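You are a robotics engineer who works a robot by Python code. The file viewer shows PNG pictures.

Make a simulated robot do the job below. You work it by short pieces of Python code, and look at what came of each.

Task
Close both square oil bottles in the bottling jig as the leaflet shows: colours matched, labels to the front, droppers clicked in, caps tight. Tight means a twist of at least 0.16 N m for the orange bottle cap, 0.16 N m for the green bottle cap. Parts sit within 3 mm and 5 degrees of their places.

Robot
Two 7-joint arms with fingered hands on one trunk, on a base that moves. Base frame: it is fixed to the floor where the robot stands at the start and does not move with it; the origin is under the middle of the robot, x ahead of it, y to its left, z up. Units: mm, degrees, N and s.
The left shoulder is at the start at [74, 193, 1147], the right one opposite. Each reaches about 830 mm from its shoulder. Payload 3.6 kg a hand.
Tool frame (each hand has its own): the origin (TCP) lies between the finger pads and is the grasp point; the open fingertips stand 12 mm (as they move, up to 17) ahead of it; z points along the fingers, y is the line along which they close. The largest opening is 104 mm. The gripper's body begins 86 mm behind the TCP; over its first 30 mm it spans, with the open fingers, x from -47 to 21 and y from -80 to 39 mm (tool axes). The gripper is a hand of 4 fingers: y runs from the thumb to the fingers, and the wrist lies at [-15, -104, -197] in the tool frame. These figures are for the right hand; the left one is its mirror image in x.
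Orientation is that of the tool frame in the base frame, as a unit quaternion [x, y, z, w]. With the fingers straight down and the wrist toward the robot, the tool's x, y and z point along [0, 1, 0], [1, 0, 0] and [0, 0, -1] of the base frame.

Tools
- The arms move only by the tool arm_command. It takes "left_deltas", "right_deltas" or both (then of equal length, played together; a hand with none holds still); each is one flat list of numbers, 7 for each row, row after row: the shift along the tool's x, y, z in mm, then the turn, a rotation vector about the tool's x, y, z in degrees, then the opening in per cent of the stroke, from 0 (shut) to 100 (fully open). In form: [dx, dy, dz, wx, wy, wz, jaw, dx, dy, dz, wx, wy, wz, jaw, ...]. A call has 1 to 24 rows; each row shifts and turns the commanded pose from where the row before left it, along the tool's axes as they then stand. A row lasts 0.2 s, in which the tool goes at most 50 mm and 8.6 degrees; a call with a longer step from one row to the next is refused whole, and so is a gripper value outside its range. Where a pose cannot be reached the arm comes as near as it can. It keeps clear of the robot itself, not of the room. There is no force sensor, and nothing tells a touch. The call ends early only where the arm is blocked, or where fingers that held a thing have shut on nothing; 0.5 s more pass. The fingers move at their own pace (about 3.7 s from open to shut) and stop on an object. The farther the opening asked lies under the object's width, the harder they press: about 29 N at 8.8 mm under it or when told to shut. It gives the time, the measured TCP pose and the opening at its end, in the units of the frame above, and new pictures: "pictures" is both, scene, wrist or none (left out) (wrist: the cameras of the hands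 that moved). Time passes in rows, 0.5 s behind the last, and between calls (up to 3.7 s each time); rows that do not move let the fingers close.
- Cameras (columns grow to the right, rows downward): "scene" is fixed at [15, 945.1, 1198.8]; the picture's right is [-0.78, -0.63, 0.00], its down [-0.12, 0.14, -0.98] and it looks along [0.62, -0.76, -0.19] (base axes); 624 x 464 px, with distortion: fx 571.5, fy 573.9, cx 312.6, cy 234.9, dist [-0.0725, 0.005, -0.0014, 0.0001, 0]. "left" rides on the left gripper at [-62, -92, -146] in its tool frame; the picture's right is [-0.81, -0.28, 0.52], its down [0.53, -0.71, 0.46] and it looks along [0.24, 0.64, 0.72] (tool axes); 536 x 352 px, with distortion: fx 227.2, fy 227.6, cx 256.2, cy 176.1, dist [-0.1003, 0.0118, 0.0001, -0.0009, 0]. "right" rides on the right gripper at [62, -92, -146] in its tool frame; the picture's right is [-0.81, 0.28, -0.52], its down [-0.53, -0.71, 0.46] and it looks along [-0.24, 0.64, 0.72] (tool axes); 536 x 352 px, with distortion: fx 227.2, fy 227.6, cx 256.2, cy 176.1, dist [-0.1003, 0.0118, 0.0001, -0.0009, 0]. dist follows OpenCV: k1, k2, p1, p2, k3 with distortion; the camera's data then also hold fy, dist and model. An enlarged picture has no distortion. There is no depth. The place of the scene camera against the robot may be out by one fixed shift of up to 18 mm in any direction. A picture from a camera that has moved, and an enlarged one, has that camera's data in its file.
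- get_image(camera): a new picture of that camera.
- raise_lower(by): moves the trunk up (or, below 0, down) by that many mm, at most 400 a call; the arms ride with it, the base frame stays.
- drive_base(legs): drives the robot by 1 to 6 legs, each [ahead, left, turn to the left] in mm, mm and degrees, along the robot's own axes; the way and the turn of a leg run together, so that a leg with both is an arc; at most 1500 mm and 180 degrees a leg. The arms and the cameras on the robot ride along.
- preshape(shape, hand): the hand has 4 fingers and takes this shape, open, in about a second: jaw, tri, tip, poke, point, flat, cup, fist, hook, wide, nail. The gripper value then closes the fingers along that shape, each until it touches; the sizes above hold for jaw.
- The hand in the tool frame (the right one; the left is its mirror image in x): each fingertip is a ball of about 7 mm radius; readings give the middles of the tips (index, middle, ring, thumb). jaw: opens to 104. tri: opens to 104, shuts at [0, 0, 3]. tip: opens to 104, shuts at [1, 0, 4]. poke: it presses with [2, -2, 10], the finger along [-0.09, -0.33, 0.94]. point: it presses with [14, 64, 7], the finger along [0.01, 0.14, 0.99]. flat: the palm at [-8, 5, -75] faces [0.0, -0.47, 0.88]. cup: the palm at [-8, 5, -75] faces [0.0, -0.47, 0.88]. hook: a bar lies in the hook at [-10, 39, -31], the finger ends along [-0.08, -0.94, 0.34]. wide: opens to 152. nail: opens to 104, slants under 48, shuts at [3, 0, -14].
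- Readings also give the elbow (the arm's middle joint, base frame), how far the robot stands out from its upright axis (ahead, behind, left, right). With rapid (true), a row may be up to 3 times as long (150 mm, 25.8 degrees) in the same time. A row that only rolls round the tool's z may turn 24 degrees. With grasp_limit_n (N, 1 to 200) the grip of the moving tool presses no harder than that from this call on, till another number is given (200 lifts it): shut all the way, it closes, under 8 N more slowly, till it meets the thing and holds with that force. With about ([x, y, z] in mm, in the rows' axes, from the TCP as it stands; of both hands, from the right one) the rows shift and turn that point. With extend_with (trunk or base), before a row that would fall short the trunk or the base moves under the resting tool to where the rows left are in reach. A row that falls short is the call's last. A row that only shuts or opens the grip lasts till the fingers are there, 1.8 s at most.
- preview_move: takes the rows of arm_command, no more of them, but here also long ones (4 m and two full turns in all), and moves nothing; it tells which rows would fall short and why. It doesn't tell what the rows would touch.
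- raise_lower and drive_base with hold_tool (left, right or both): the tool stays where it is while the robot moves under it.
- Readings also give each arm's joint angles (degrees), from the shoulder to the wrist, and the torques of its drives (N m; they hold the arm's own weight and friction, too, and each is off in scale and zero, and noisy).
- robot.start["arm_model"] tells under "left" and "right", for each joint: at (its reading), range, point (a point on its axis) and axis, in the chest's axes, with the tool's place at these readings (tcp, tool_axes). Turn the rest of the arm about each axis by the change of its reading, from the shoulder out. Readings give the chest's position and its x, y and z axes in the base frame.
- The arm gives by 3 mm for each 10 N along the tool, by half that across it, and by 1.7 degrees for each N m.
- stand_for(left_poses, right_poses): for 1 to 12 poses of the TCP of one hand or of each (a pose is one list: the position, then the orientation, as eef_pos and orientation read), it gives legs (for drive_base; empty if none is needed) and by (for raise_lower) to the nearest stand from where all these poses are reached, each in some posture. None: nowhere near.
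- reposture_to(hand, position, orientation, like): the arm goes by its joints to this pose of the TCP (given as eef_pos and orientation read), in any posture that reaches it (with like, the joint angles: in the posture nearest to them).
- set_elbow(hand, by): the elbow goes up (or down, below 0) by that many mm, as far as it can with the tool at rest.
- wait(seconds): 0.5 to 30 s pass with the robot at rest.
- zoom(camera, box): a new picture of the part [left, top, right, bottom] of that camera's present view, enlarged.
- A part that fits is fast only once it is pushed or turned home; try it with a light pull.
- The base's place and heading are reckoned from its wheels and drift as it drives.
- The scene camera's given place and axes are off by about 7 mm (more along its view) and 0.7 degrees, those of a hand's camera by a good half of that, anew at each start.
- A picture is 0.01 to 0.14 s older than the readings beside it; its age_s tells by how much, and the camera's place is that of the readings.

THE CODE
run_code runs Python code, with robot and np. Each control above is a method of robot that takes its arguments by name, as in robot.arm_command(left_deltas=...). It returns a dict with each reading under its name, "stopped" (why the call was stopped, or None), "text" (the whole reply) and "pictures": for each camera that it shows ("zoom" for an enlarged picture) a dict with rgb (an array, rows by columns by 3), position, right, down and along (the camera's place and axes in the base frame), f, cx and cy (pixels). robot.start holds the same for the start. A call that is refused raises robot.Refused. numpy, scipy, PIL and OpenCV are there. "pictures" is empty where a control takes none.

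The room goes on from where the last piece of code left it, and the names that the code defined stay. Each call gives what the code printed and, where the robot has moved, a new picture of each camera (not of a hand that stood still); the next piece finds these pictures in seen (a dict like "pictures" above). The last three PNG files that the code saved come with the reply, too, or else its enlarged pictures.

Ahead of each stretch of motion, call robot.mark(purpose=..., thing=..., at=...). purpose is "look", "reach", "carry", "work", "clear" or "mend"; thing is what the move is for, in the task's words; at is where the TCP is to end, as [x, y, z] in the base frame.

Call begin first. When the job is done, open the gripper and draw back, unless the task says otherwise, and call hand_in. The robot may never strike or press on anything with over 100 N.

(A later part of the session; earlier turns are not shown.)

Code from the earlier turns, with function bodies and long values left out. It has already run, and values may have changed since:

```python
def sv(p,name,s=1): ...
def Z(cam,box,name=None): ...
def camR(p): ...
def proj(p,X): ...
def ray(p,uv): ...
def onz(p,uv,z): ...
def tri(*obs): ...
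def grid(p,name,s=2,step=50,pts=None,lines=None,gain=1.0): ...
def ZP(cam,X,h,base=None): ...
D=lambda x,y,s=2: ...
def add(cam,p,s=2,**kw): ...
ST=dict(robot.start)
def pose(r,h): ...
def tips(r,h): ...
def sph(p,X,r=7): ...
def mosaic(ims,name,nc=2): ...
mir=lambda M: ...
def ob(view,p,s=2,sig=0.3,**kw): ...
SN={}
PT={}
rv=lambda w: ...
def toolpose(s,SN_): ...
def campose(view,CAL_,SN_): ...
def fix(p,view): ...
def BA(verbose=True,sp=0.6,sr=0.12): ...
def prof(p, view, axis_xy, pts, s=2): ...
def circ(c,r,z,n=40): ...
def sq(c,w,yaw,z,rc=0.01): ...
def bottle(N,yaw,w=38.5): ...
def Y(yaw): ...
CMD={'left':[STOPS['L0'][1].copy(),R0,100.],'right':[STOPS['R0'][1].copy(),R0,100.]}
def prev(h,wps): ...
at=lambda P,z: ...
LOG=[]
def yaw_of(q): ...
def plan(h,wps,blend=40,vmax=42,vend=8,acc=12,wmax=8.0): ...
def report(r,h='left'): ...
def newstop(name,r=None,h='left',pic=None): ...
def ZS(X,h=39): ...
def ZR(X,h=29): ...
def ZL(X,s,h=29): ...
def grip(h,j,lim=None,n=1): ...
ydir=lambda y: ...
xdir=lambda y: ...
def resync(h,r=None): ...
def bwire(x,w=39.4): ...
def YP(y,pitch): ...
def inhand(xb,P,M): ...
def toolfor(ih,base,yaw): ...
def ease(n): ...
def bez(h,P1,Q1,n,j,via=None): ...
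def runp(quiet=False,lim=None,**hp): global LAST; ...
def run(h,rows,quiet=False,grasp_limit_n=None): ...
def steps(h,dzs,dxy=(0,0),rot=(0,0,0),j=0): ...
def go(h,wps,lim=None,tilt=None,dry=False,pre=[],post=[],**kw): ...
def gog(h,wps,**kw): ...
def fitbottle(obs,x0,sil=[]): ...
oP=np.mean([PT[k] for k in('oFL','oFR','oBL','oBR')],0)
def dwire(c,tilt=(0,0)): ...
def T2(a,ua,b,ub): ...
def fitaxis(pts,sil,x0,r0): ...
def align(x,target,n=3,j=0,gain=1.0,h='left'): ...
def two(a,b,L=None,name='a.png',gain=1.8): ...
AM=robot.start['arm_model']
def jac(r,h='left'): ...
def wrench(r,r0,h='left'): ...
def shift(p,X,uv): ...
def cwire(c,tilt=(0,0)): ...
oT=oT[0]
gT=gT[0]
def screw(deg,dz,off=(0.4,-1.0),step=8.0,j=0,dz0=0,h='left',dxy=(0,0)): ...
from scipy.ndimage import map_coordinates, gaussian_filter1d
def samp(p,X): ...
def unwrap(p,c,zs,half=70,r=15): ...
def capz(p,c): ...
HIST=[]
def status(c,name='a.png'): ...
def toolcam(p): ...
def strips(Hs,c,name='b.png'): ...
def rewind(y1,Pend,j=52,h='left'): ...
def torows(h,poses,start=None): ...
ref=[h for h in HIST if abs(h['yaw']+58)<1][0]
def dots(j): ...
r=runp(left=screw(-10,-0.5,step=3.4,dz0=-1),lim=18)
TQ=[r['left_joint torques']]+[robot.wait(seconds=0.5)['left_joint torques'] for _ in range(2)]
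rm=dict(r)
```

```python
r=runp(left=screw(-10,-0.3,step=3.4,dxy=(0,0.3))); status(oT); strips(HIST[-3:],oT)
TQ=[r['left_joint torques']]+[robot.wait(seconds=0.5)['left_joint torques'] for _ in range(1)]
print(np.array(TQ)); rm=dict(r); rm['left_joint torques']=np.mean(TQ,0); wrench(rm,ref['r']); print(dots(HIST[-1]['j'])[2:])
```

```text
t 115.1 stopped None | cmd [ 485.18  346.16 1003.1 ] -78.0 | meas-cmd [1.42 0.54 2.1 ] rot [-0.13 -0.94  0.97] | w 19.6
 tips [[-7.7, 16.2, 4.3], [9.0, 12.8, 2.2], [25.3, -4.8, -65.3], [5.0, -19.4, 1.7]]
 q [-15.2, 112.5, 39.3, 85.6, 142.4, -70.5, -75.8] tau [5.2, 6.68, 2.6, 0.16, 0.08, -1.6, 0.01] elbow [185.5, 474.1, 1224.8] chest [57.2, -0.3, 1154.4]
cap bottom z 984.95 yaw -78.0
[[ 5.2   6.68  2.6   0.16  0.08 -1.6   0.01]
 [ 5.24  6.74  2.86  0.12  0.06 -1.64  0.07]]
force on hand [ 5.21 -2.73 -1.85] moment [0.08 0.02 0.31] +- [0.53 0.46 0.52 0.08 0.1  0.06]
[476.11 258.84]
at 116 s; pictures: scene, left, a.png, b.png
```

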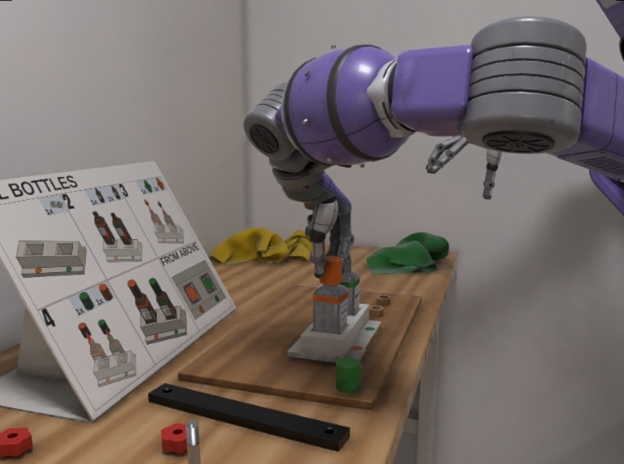

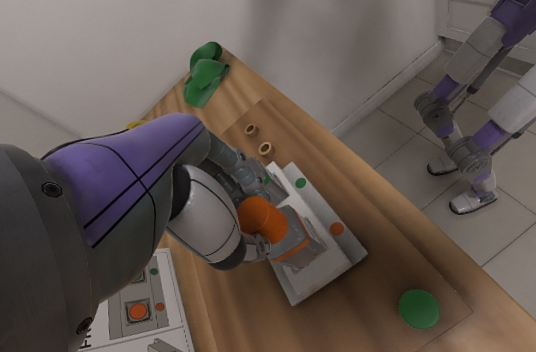

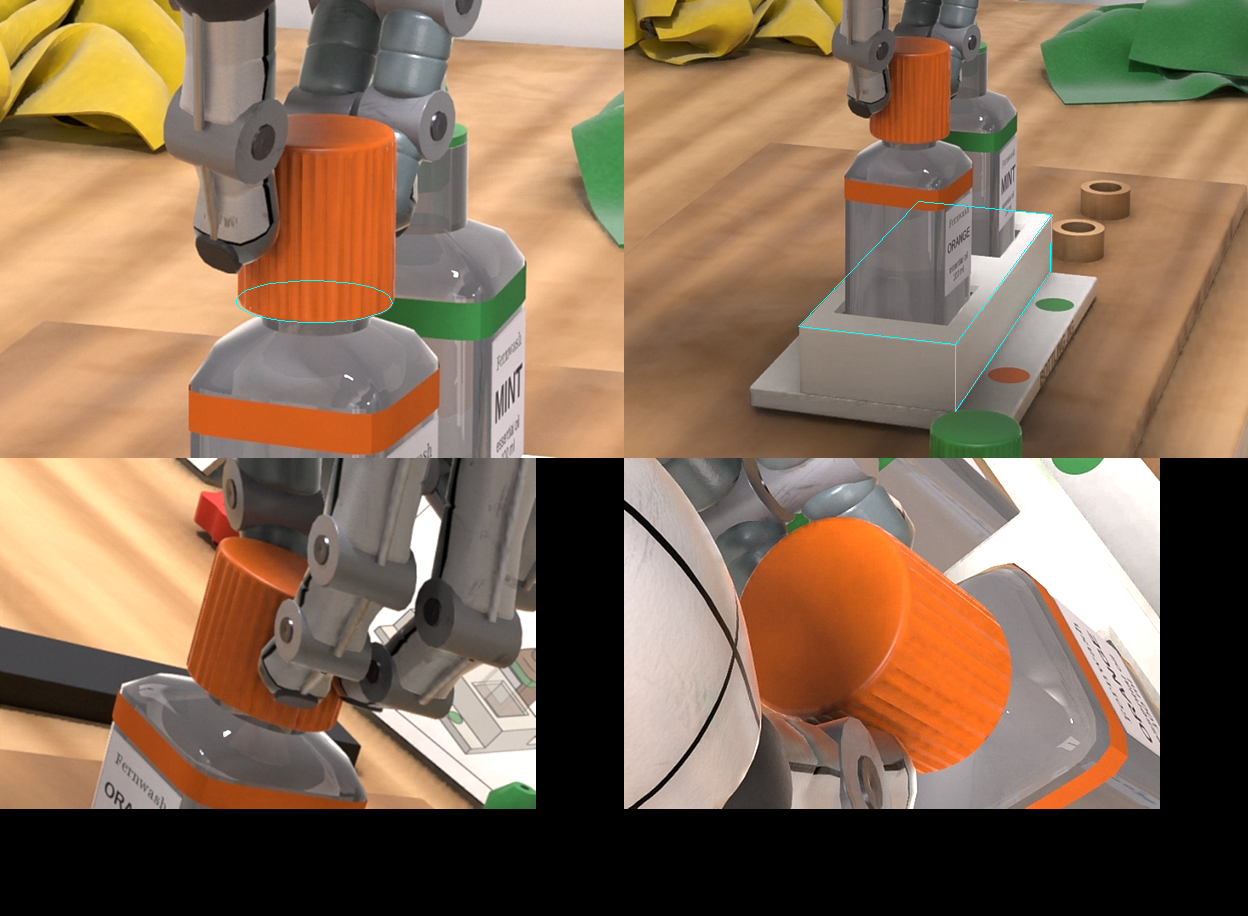

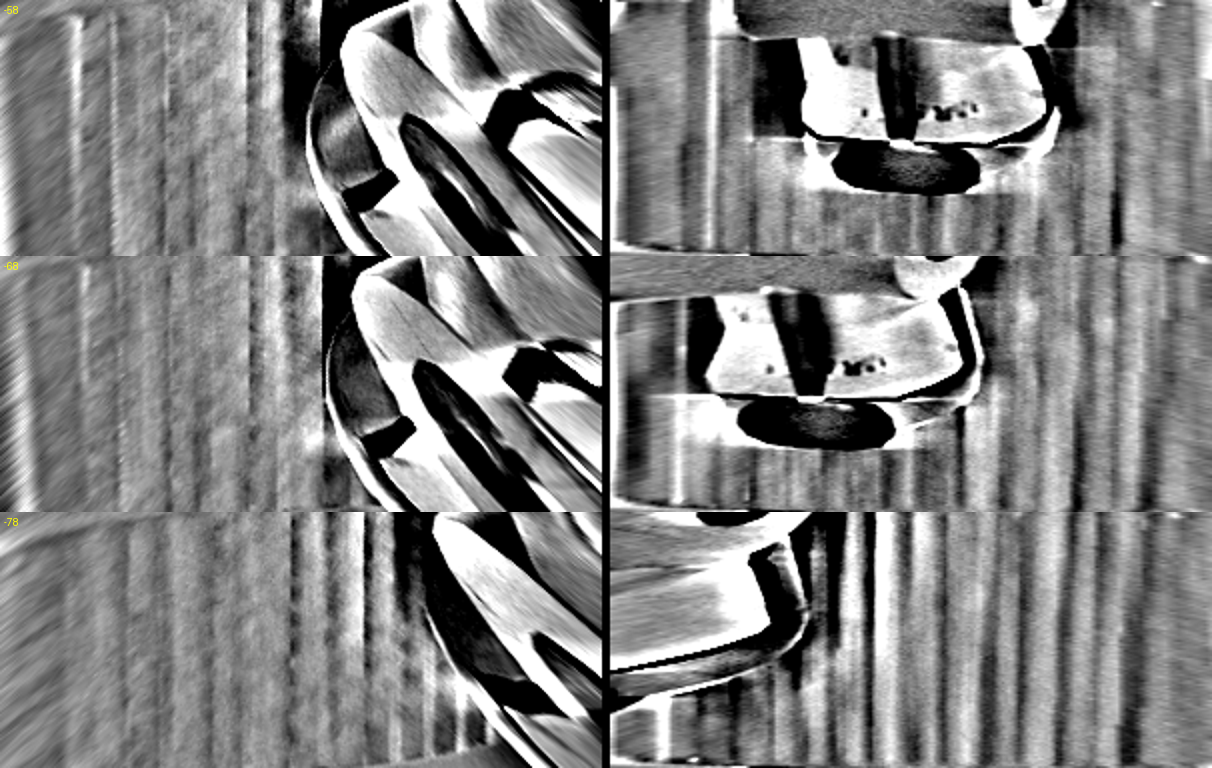

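```python
def fkfull(r,h='left'):
    m=AM[h]; q=np.array(r[h+'_joint angles'])-m['at']; P=np.array(m['point']+[m['tcp']],float); A=np.array(m['axis'],float); Rs=[]; Rc=np.eye(3)
    for i in range(7):
        Rm=rv(A[i]/np.linalg.norm(A[i])*q[i]); P[i+1:]=(P[i+1:]-P[i])@Rm.T+P[i]; A[i+1:]=A[i+1:]@Rm.T; Rc=Rm@Rc; Rs.append(Rc)
    C=np.array(r['chest axes']); return P@C/1000,A@C,[C.T@x for x in Rs]
def regr(r):
    P,A,Rs=fkfull(r); up=np.array([0,0,9.81]); Yr=np.zeros((7,28))
    for i in range(7):
        for j in range(i,7): Yr[i,3*j:3*j+3]=np.cross(Rs[j].T,up)@A[i]
        Yr[i,21+i]=1
    return Yr
LL=[(l[2]['t'],l[2]) for l in LOG if l[0]=='left']
print([t for t,_ in LL])
freeT=[4.8,7.3,15.4,19.1,21.2,30.4,36.3,37.4,47.6,53.6,54.5,63.9,66.2,69.5,86.1,88.4,105.7]
FR=[ST]+[r for t,r in LL if t in freeT or (r['left_gripper_width']>25 and 26<t<63)]
print(len(FR))
sg=np.array([.35,.35,.2,.35,.07,.08,.035])
def fitg(FR):
    A=np.vstack([regr(r)/sg[:,None] for r in FR]+[np.eye(28)*np.r_[np.ones(21)*.5,1/np.array([1,1,1,1,.2,.2,.2])]]); b_=np.concatenate([np.array(r['left_joint torques'])/sg for r in FR]+[np.zeros(28)])
    th=np.linalg.lstsq(A,b_,rcond=None)[0]; print('resid',np.std([r['left_joint torques']-regr(r)@th for r in FR],0).round(3).tolist()); return th
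TH=fitg(FR)
def wr(r,tq=None,n=1,pm=.15):
    dt=np.array(r['left_joint torques'] if tq is None else tq)-regr(r)@TH; s=sg*np.sqrt(.4+.6/n)
    A=np.vstack([-jac(r)[0]/s[:,None],np.diag([1/10,1/10,1/40,1/pm,1/pm,1/1])]); w=np.linalg.lstsq(A,np.r_[dt/s,np.zeros(6)],rcond=None)[0]
    return w,np.sqrt(np.linalg.inv(A.T@A)[5,5]).round(3)
for h in HIST: print(round(h['yaw']),*wr(h['r']))
print(wr(HIST[-2]['r'],[5.51,7.05,3.78,-.59,.14,-.547,-.123],3),wr(HIST[-1]['r'],np.mean(TQ,0),2))
```

```text
[4.8, 7.3, 9.5, 12.0, 14.0, 15.4, 19.1, 21.2, 23.7, 25.9, 27.5, 30.4, 33.1, 36.3, 37.4, 38.9, 40.0, 41.7, 42.3, 42.9, 44.4, 47.6, 50.4, 53.6, 54.5, 57.0, 58.7, 59.5, 61.0, 63.9, 66.2, 69.5, 71.9, 75.5, 78.9, 80.3, 81.4, 86.1, 88.4, 90.0, 91.5, 93.2, 94.9, 96.3, 98.0, 98.8, 105.7, 107.5, 108.9, 110.3, 111.7, 113.1, 115.1]
21
resid [0.357, 0.468, 0.166, 0.353, 0.056, 0.062, 0.037]
135 [ 0.27 -0.19  2.68 -0.03 -0.13 -0.03] 0.082
15 [ 0.64  0.09  3.21  0.1  -0.06  0.15] 0.086
-105 [ 1.16  0.48  3.61  0.09  0.11 -0.07] 0.079
-145 [ 0.33  0.21  4.19 -0.03 -0.06  0.13] 0.065
-161 [ 0.92  0.88  5.42 -0.03 -0.   -0.  ] 0.065
110 [-0.41  0.34  0.23 -0.1  -0.04  0.03] 0.085
110 [-0.32 -0.01 -0.58 -0.03 -0.08 -0.07] 0.085
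70 [1.3  0.77 3.7  0.03 0.06 0.18] 0.087
30 [ 1.3   2.06  3.63 -0.12  0.01  0.  ] 0.086
-18 [ 1.19 -0.04  2.72  0.08 -0.01  0.07] 0.088
-58 [ 2.46  1.35  4.83 -0.11  0.03 -0.06] 0.09
-98 [ 1.56 -0.72  4.07 -0.02 -0.03  0.1 ] 0.08
-146 [-1.02 -2.22  3.63  0.12  0.04  0.03] 0.064
-160 [-1.12 -2.16  4.08  0.03 -0.03  0.01] 0.064
110 [-0.73  0.3  -0.03  0.01 -0.11 -0.06] 0.084
62 [ 1.04  2.49  5.28 -0.04  0.1   0.13] 0.086
22 [ 2.4   1.61  2.69 -0.08 -0.01 -0.07] 0.086
-18 [ 2.74  0.43  3.38  0.01 -0.    0.06] 0.088
-58 [ 2.77  0.63  3.33 -0.03  0.02  0.35] 0.09
-68 [ 2.73 -0.56  3.41  0.05  0.01  0.33] 0.089
-78 [ 6.48  0.24  4.41 -0.11 -0.03  0.36] 0.087
(array([ 2.63,  0.05,  3.78, -0.01,  0.07,  0.31]), np.float64(0.083)) (array([ 6.58,  0.27,  4.04, -0.17, -0.05,  0.34]), np.float64(0.083))
at 116 s; pictures: none, as the robot has not moved
```

```python
P0=CMD['left'][0].copy()
robot.mark(purpose='clear',thing='orange bottle cap',at=at(P0,1055).tolist())
r=runp(left=steps('left',[0],j=50),quiet=True,lim=12); status(oT); print(wr(r)); strips(HIST[-2:],oT)
yc=40
G=at(PT['gC'],908.5)+[0.5,-1.0,0]
robot.mark(purpose='reach',thing='green bottle cap',at=G.tolist())
r=gog('left',[(at(P0,1062),-55,48),(at(G,1030),10,48),(at(G,930),yc,48),(G,yc,48)],blend=[35,50,10],vend=7)
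newstop('L15'); T=tips(LAST,'left'); print(PT['gC'],T)
a=ZS(G,42);c=ZL(G,'L15',50)
two(a,c,cwire(at(PT['gC'],883.2)))
j=ZS(at(oP,965),52); grid(j,'c.png',gain=1.6)
```

```text
cap bottom z 984.95 yaw -78.0
(array([-0.2 , -0.15, -0.52, -0.05, -0.06,  0.03]), np.float64(0.086))
20 every row is in reach
t 121.7 stopped None | cmd [398.35 423.85 908.5 ] 40.0 | meas-cmd [-1.85  0.95 -0.7 ] rot [-0.04 -0.36 -0.05] | w 50.6
 tips [[-9.3, 32.4, 3.7], [8.8, 32.6, 3.4], [24.9, -7.1, -55.0], [-0.1, -33.4, 3.4]]
 q [7.7, 64.0, 27.6, 132.8, 39.5, -92.5, 62.7] tau [3.39, 9.33, 4.54, 1.88, -0.49, 0.46, 0.13] elbow [51.1, 476.8, 1020.8] chest [56.8, -0.1, 1154.6]
L15 eef [396.5 424.8 907.8] from cam [397.27 424.49 906.75] rot diff [-0.02 -0.11  0.07]
[397.85 424.85 916.49] [[427.33 438.47 904.28]
 [415.86 452.48 904.5 ]
 [374.72 439.37 962.65]
 [370.98 403.28 904.26]]
at 122 s; pictures: scene, left, b.png, a.png, c.png
```

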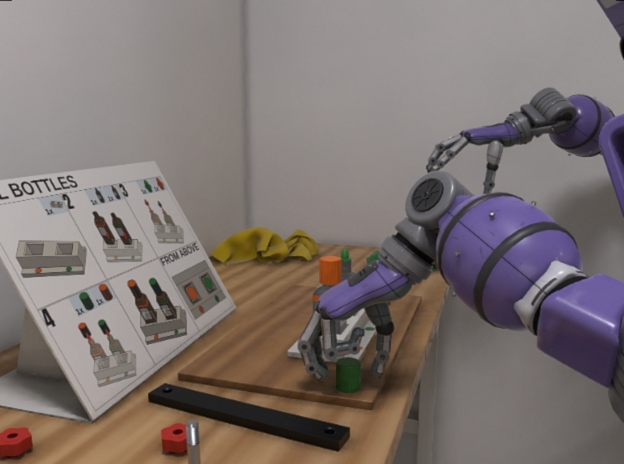

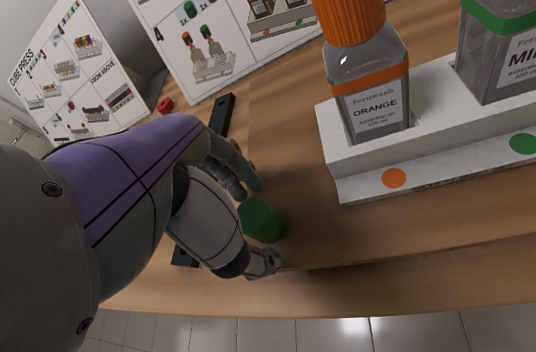

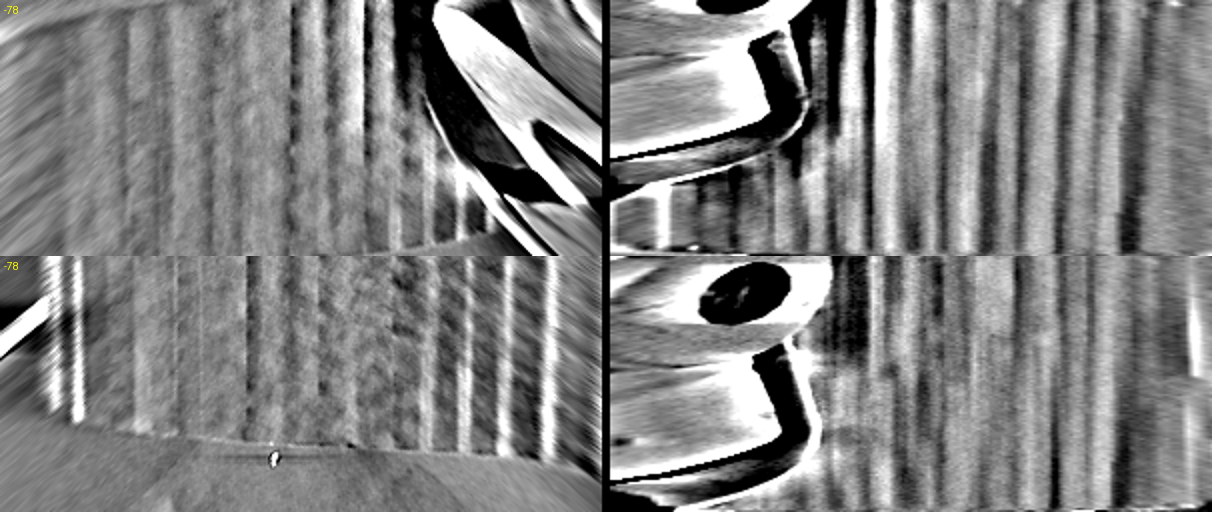

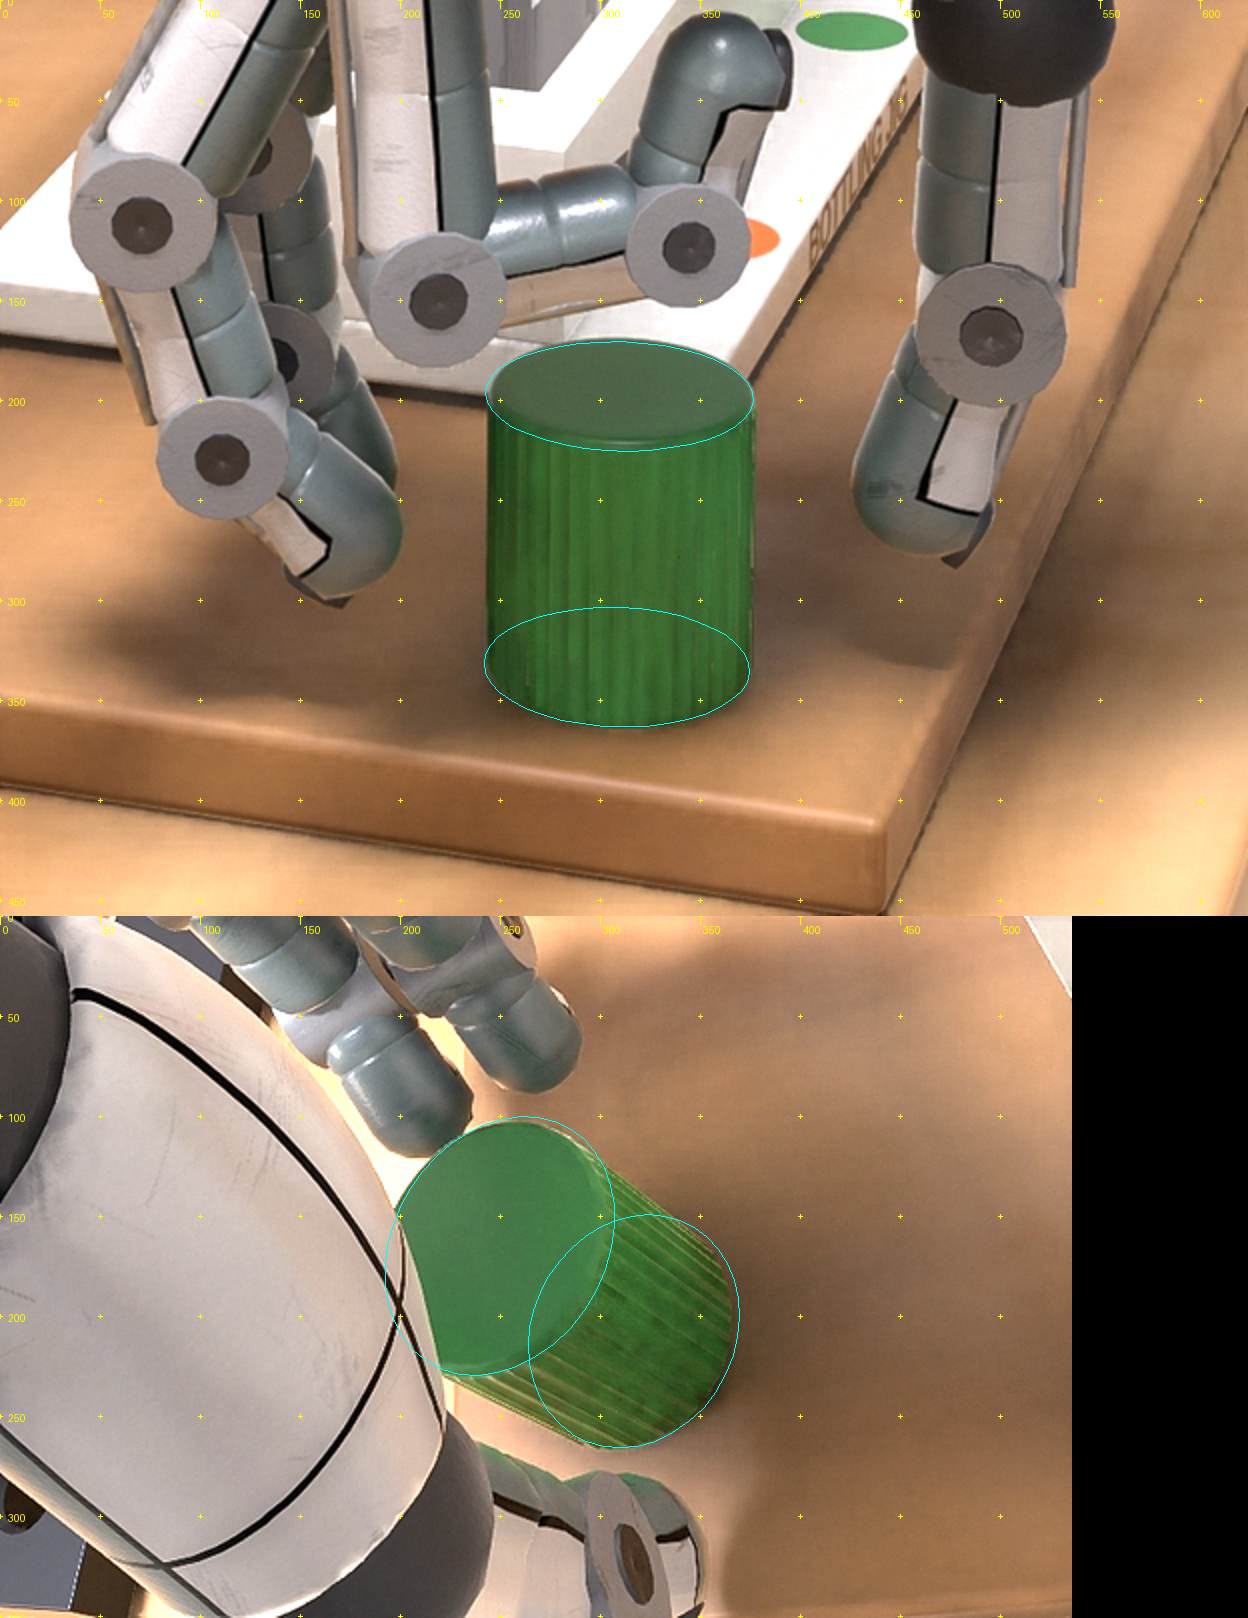

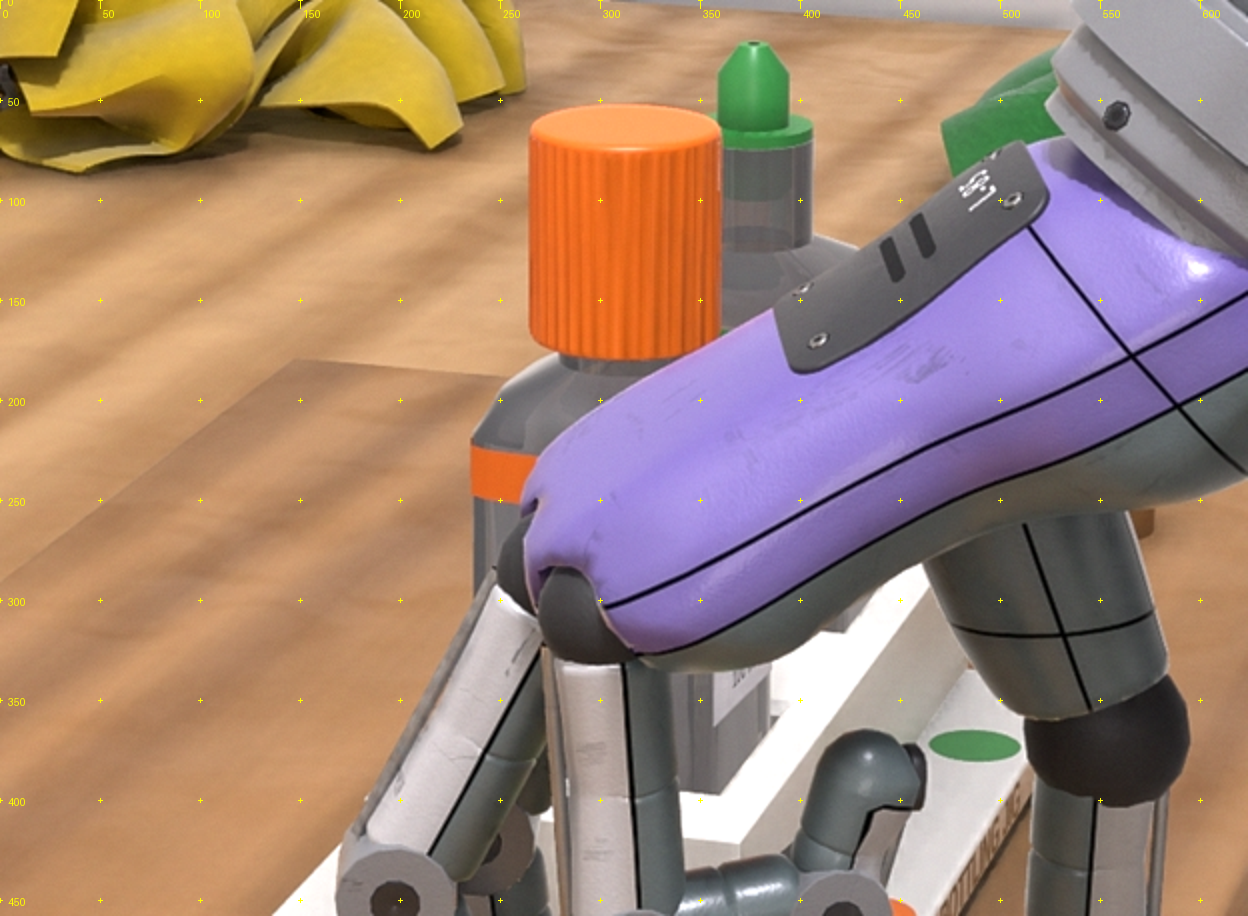

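```python
r=runp(left=steps('left',[0,0,0],j=0),lim=12)
a=ZS(G,42);c=ZL(G,'L15',50)
two(a,c,cwire(at(PT['gC'],883.2)))
for ys in (130,120,110):
    w=[(at(G,1062),yc+15),(at(gT,1062),ys),(at(gT,1014),ys)]+[(at(gT,1012),y) for y in np.linspace(ys,-165,21)]
    print(ys,prev('left',w)['text'].split('\n')[0])
```

```text
t 124.0 stopped None | cmd [398.35 423.85 908.5 ] 40.0 | meas-cmd [-1.75  0.95 -0.4 ] rot [-0.04 -0.36 -0.05] | w 20.4
 tips [[-8.6, 13.5, 4.4], [9.2, 15.8, 2.3], [24.2, -6.7, -62.8], [0.2, -21.3, 3.3]]
 q [7.7, 64.0, 27.6, 132.8, 39.6, -92.5, 62.7] tau [3.19, 8.73, 4.11, 2.08, -0.42, 0.37, 0.11] elbow [51.6, 478.8, 1022.9] chest [56.8, -0.1, 1154.6]
130 left hand would fall short: row 2 (row 2: joint 2, 6 at its end (1 is at the shoulder); short by 13.0 mm and 5.0 degrees; another posture of the arm reaches the last pose; with extend_with the robot looks for a place from which the rows are in reach)
120 left hand would fall short: row 2 (row 2: joint 2, 6 at its end (1 is at the shoulder); short by 4.0 mm and 1.0 degrees; another posture of the arm reaches the last pose; with extend_with the robot looks for a place from which the rows are in reach)
110 every row is in reach
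at 124 s; pictures: scene, left, a.png
```

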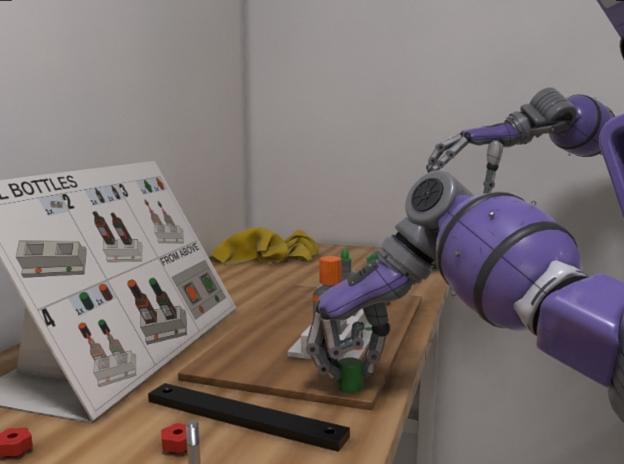

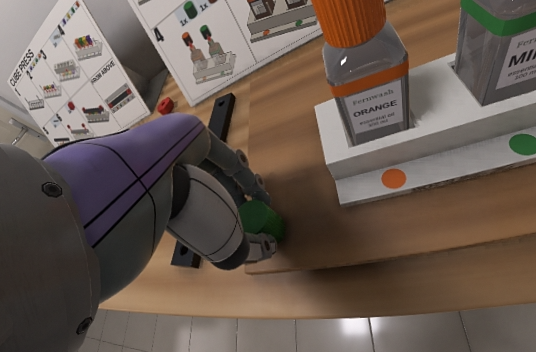

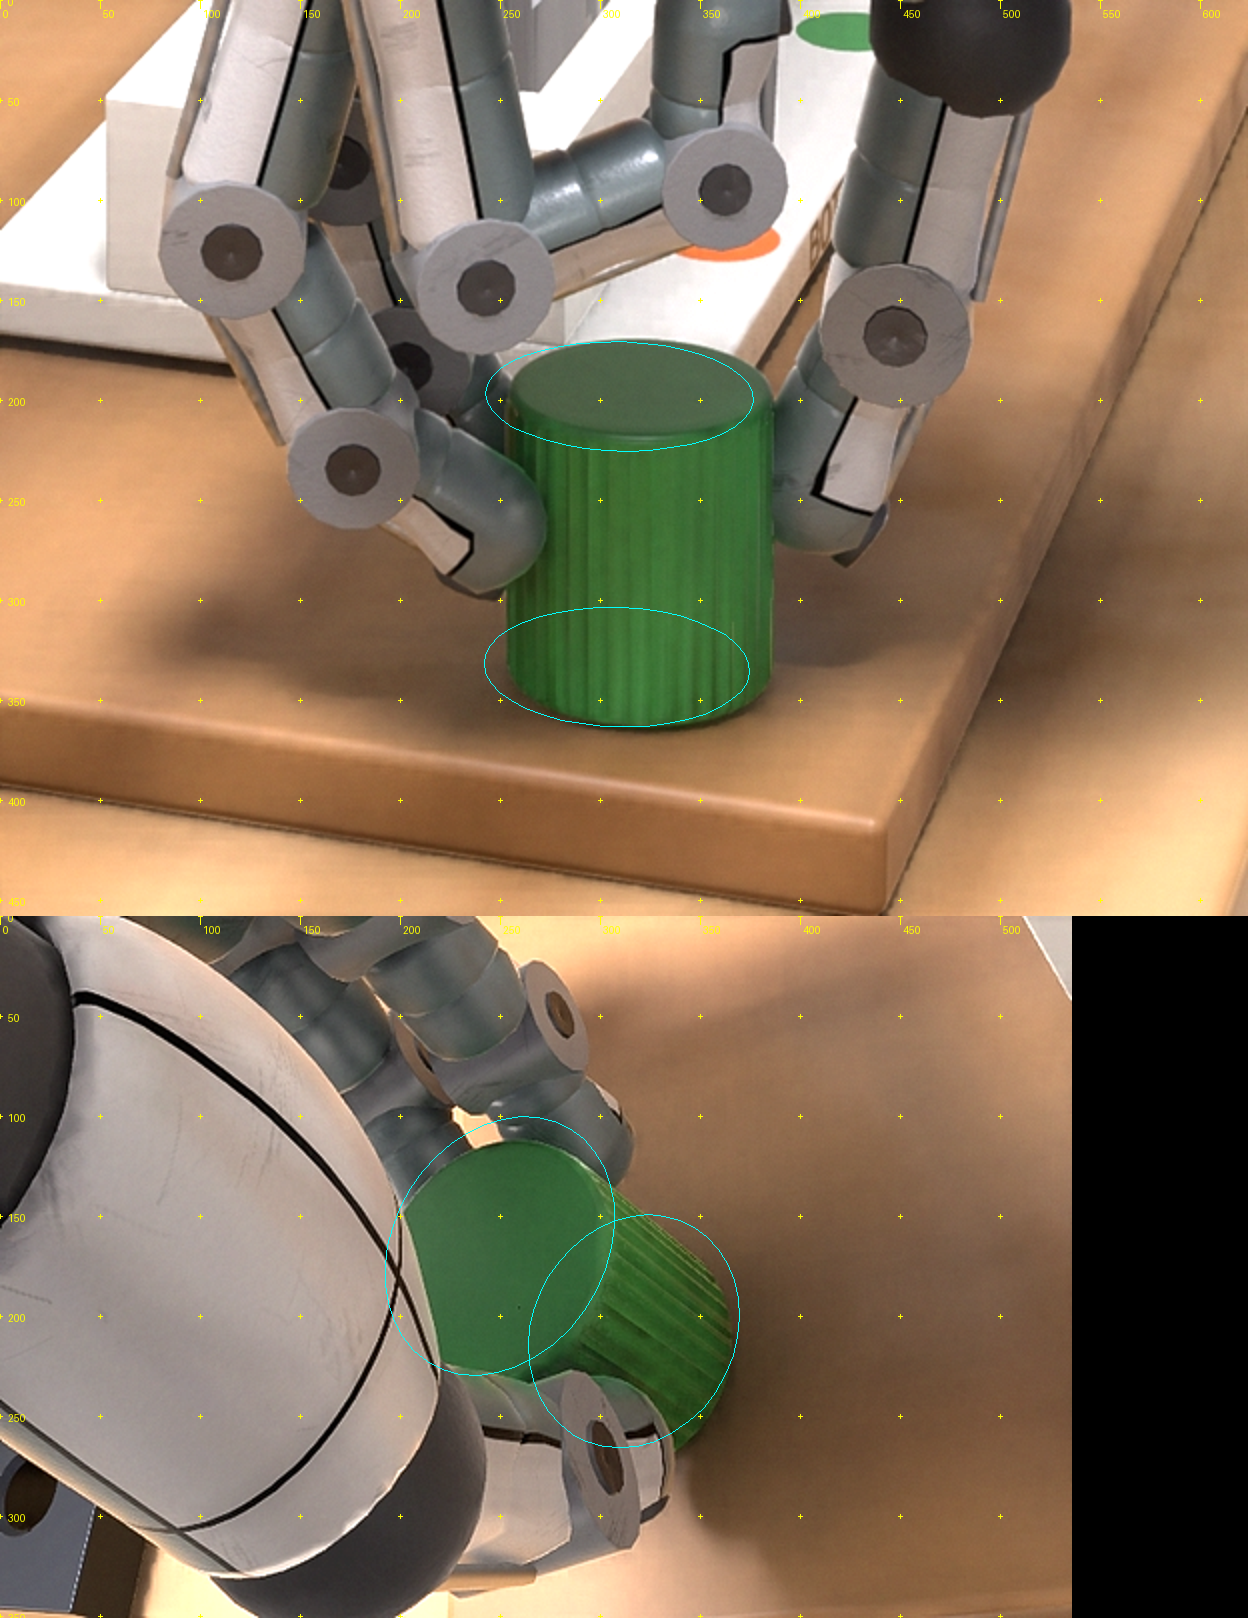

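```python
P0=CMD['left'][0].copy(); ys=105; H=at(gT,1044)+1.8*ydir(ys)+[0.6,-1.2,0]
robot.mark(purpose='carry',thing='green bottle cap',at=at(H,1014).tolist())
r=gog('left',[(at(P0,935),yc,0),(at(P0,1067),yc+18,0),(at(H,1064),ys,0),(H,ys,0)],blend=[5,50,15],vmax=36,vend=5,acc=9)
newstop('L16'); B=at(gT,1020)
a=ZS(B,32);b=ZR(B,23)
two(a,b,dwire(gT-[0,0,25.9]))
```

```text
15 every row is in reach
t 127.5 stopped None | cmd [ 513.66  275.   1044.  ] 105.0 | meas-cmd [-2.06  1.8  -1.5 ] rot [ 0.03 -0.23 -0.07] | w 20.2
 tips [[-9.4, 14.7, 4.9], [9.2, 15.8, 2.3], [25.4, -4.0, -65.9], [0.5, -20.9, 2.7]]
 q [-21.9, 146.7, 49.5, 91.9, 102.3, -105.9, 147.6] tau [10.81, 2.22, 3.72, -3.08, -0.3, -0.46, 0.14] elbow [297.7, 345.9, 1301.0] chest [56.2, -0.1, 1157.0]
L16 eef [ 511.6  276.8 1042.5] from cam [ 513.43  275.87 1041.9 ] rot diff [ 0.06 -0.06 -0.  ]
at 127 s; pictures: scene, left, a.png
```

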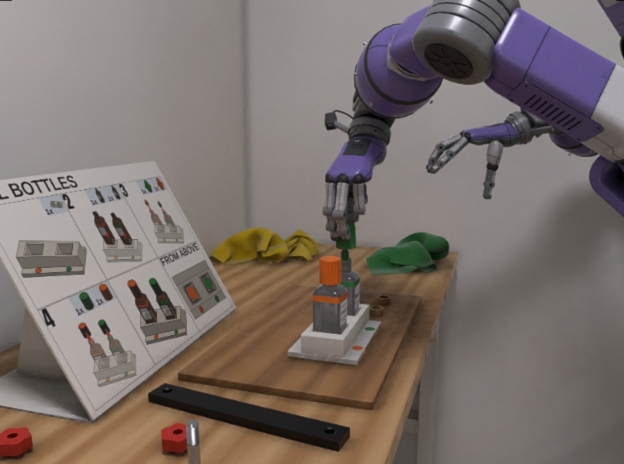

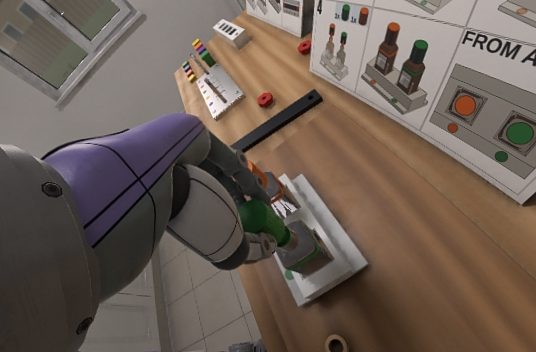

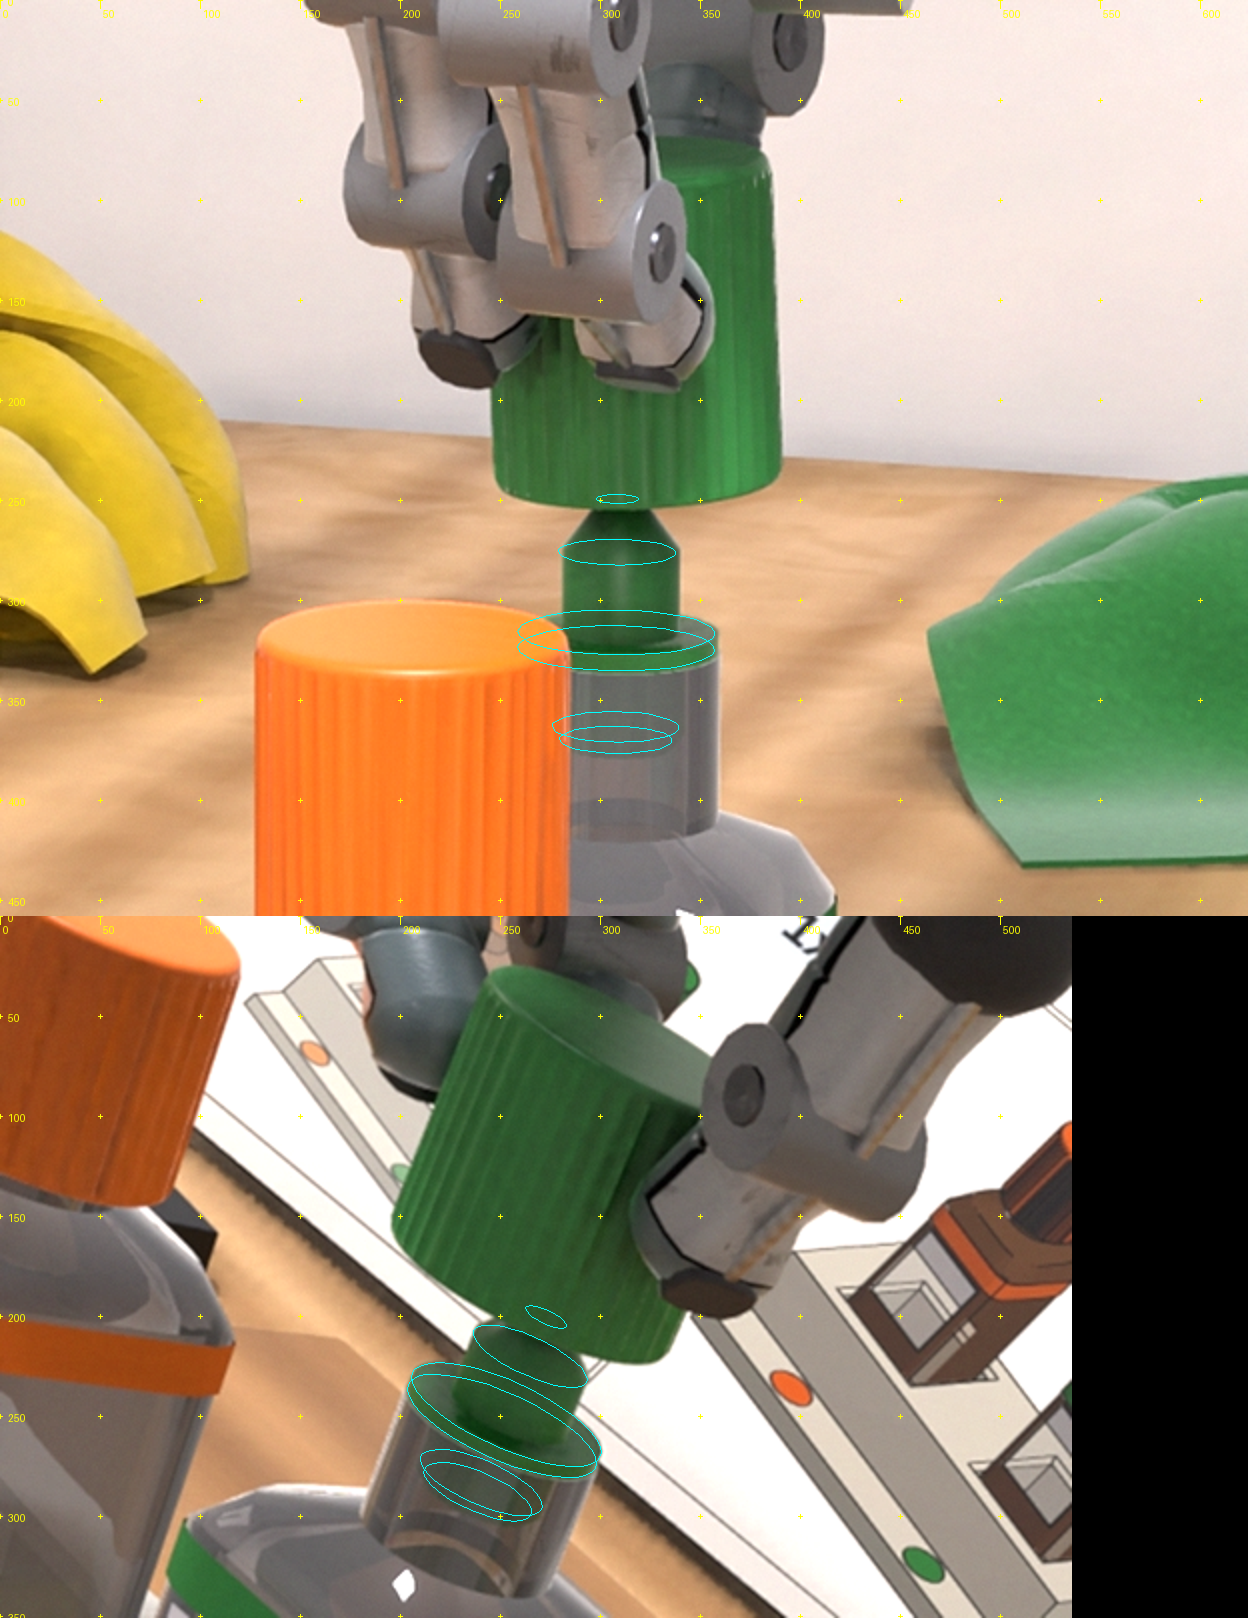

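```python
xc=fitaxis([(a,(628,165),33.6)],[(a,[(491,400),(494,475),(772,180),(782,462)]),(b,[(484,66),(392,297),(683,406),(671,434)])],at(gT,1017),15)
gT2=T2(a,(621,499),b,(546,401))[0]; print(gT,gT2,'off',xc[:3]-gT2)
two(a,b,cwire(xc[:3],xc[3:5]))
P,M=toolpose('L16',SN); print('in tool',M.T@(xc[:3]-P),M.T@rv([xc[3],xc[4],0])[:,2])
```

```text
base [ 510.99  274.26 1017.31] tilt [-1.5   1.99] r 15.03 maxres 0.11
[ 513.52  274.46 1015.19] [ 513.33  274.17 1015.25] off [-2.34  0.09  2.06]
in tool [ 2.12 -1.61 24.88] [-0.04  0.02 -1.  ]
at 127 s; pictures: a.png
```

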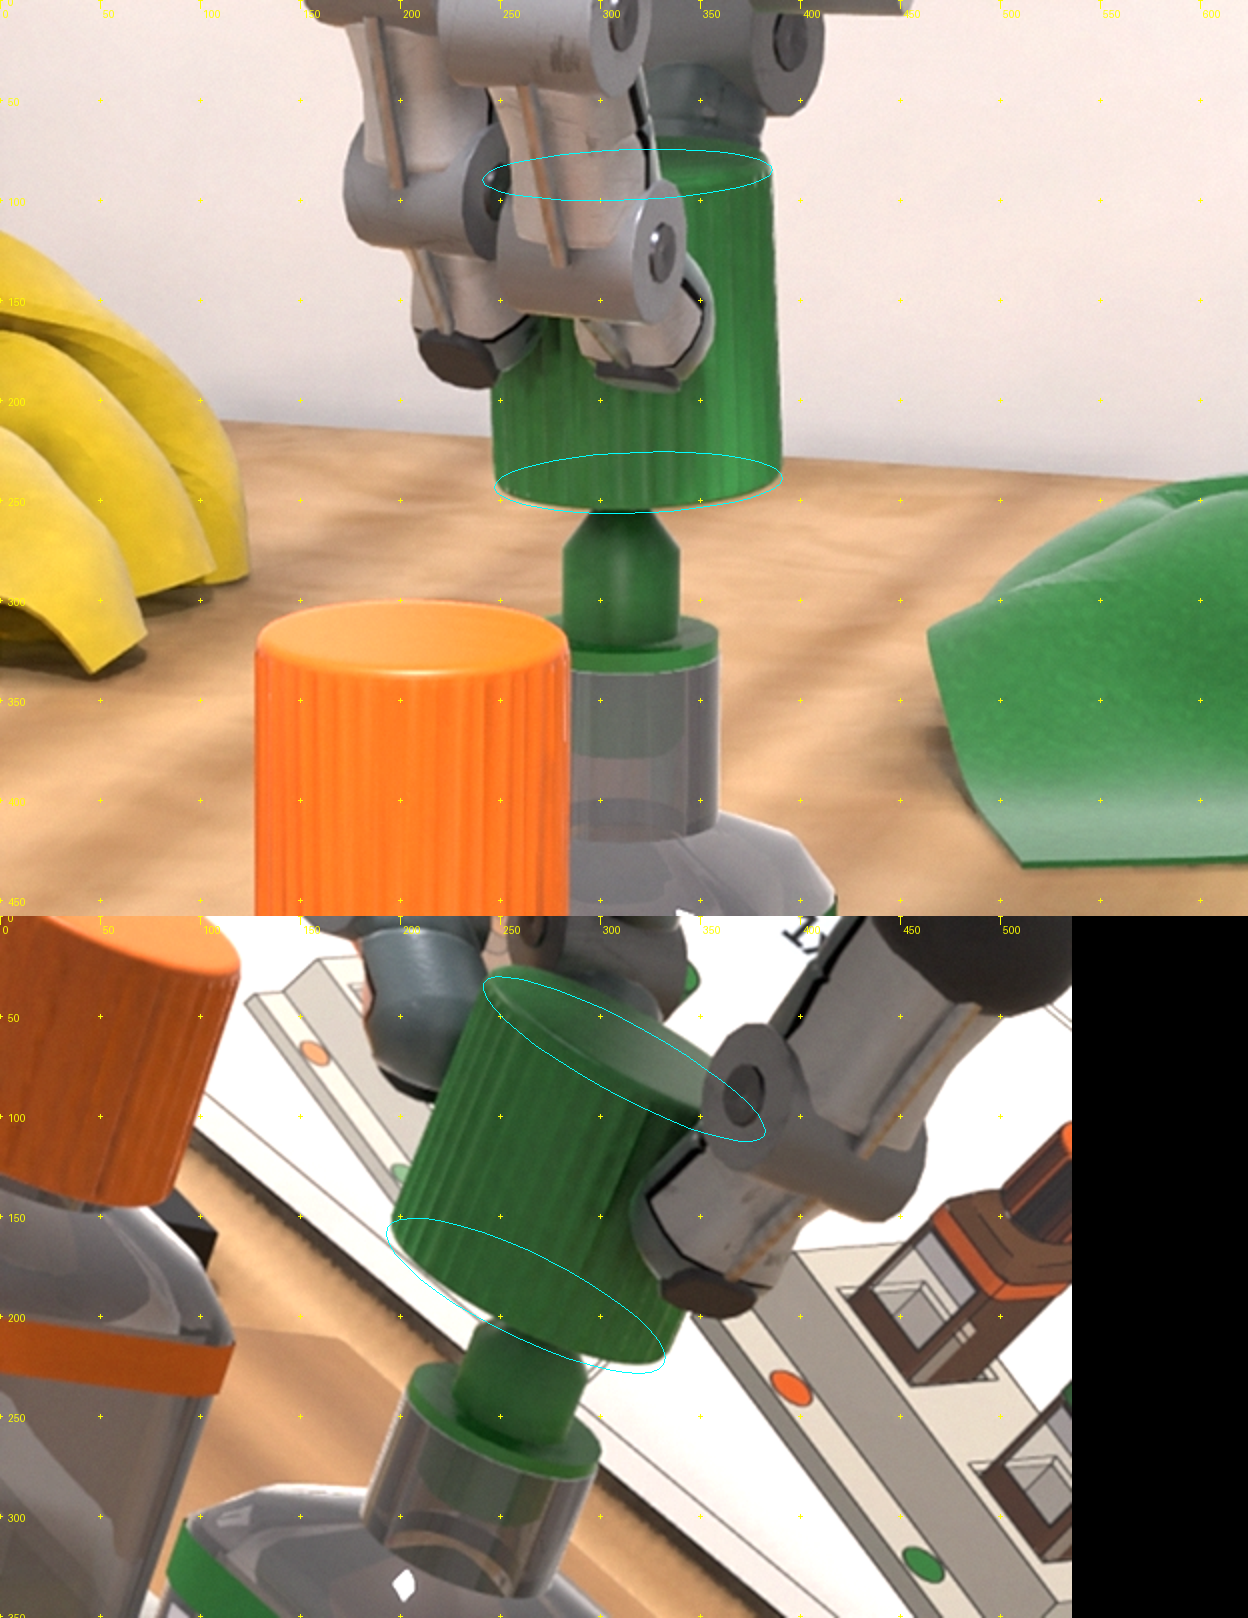

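```python
gT=gT2
ps=align(xc,at(gT,1007)+[-0.2,0,0],n=3)
ps+=[(ps[-1][0]+[0,0,z],ps[-1][1],0) for z in np.cumsum([-3.5,-2.5,-2,-2.5,-3,-2.5,-2])]
t=robot.preview_move(left_deltas=torows('left',ps))['text'].split('\n')[0]; print(t); assert t.startswith('every')
r=runp(left=ps); print(wr(r))
def capz(p,c):
    zs=np.arange(980,996,0.05); th,U=unwrap(p,c,zs,24); U=U[:,len(th)//2:].mean(1); s=(U.max(1)-U.min(1))/U.max(1)
    return zs[np.argmax(gaussian_filter1d(s,4,order=1))]
HO=HIST; HIST=[]; status(gT)
```

```text
every row is in reach
t 129.9 stopped None | cmd [ 514.92  274.25 1015.75] 105.0 | meas-cmd [-1.52  1.55 -0.55] rot [ 0.19 -0.33 -0.05] | w 20.6
 tips [[-8.7, 14.5, 4.4], [9.2, 15.8, 2.3], [25.4, -4.0, -65.9], [0.5, -20.9, 2.7]]
 q [-24.5, 146.7, 49.1, 94.9, 99.2, -103.3, 152.6] tau [9.94, 2.19, 3.48, -3.95, -0.36, -0.16, 0.07] elbow [307.5, 345.1, 1287.7] chest [56.0, -0.1, 1156.6]
(array([-1.8 , -0.6 ,  1.99,  0.14, -0.12, -0.02]), np.float64(0.088))
cap bottom z 991.0 yaw 105.0
at 130 s; pictures: scene, left, a.png
```

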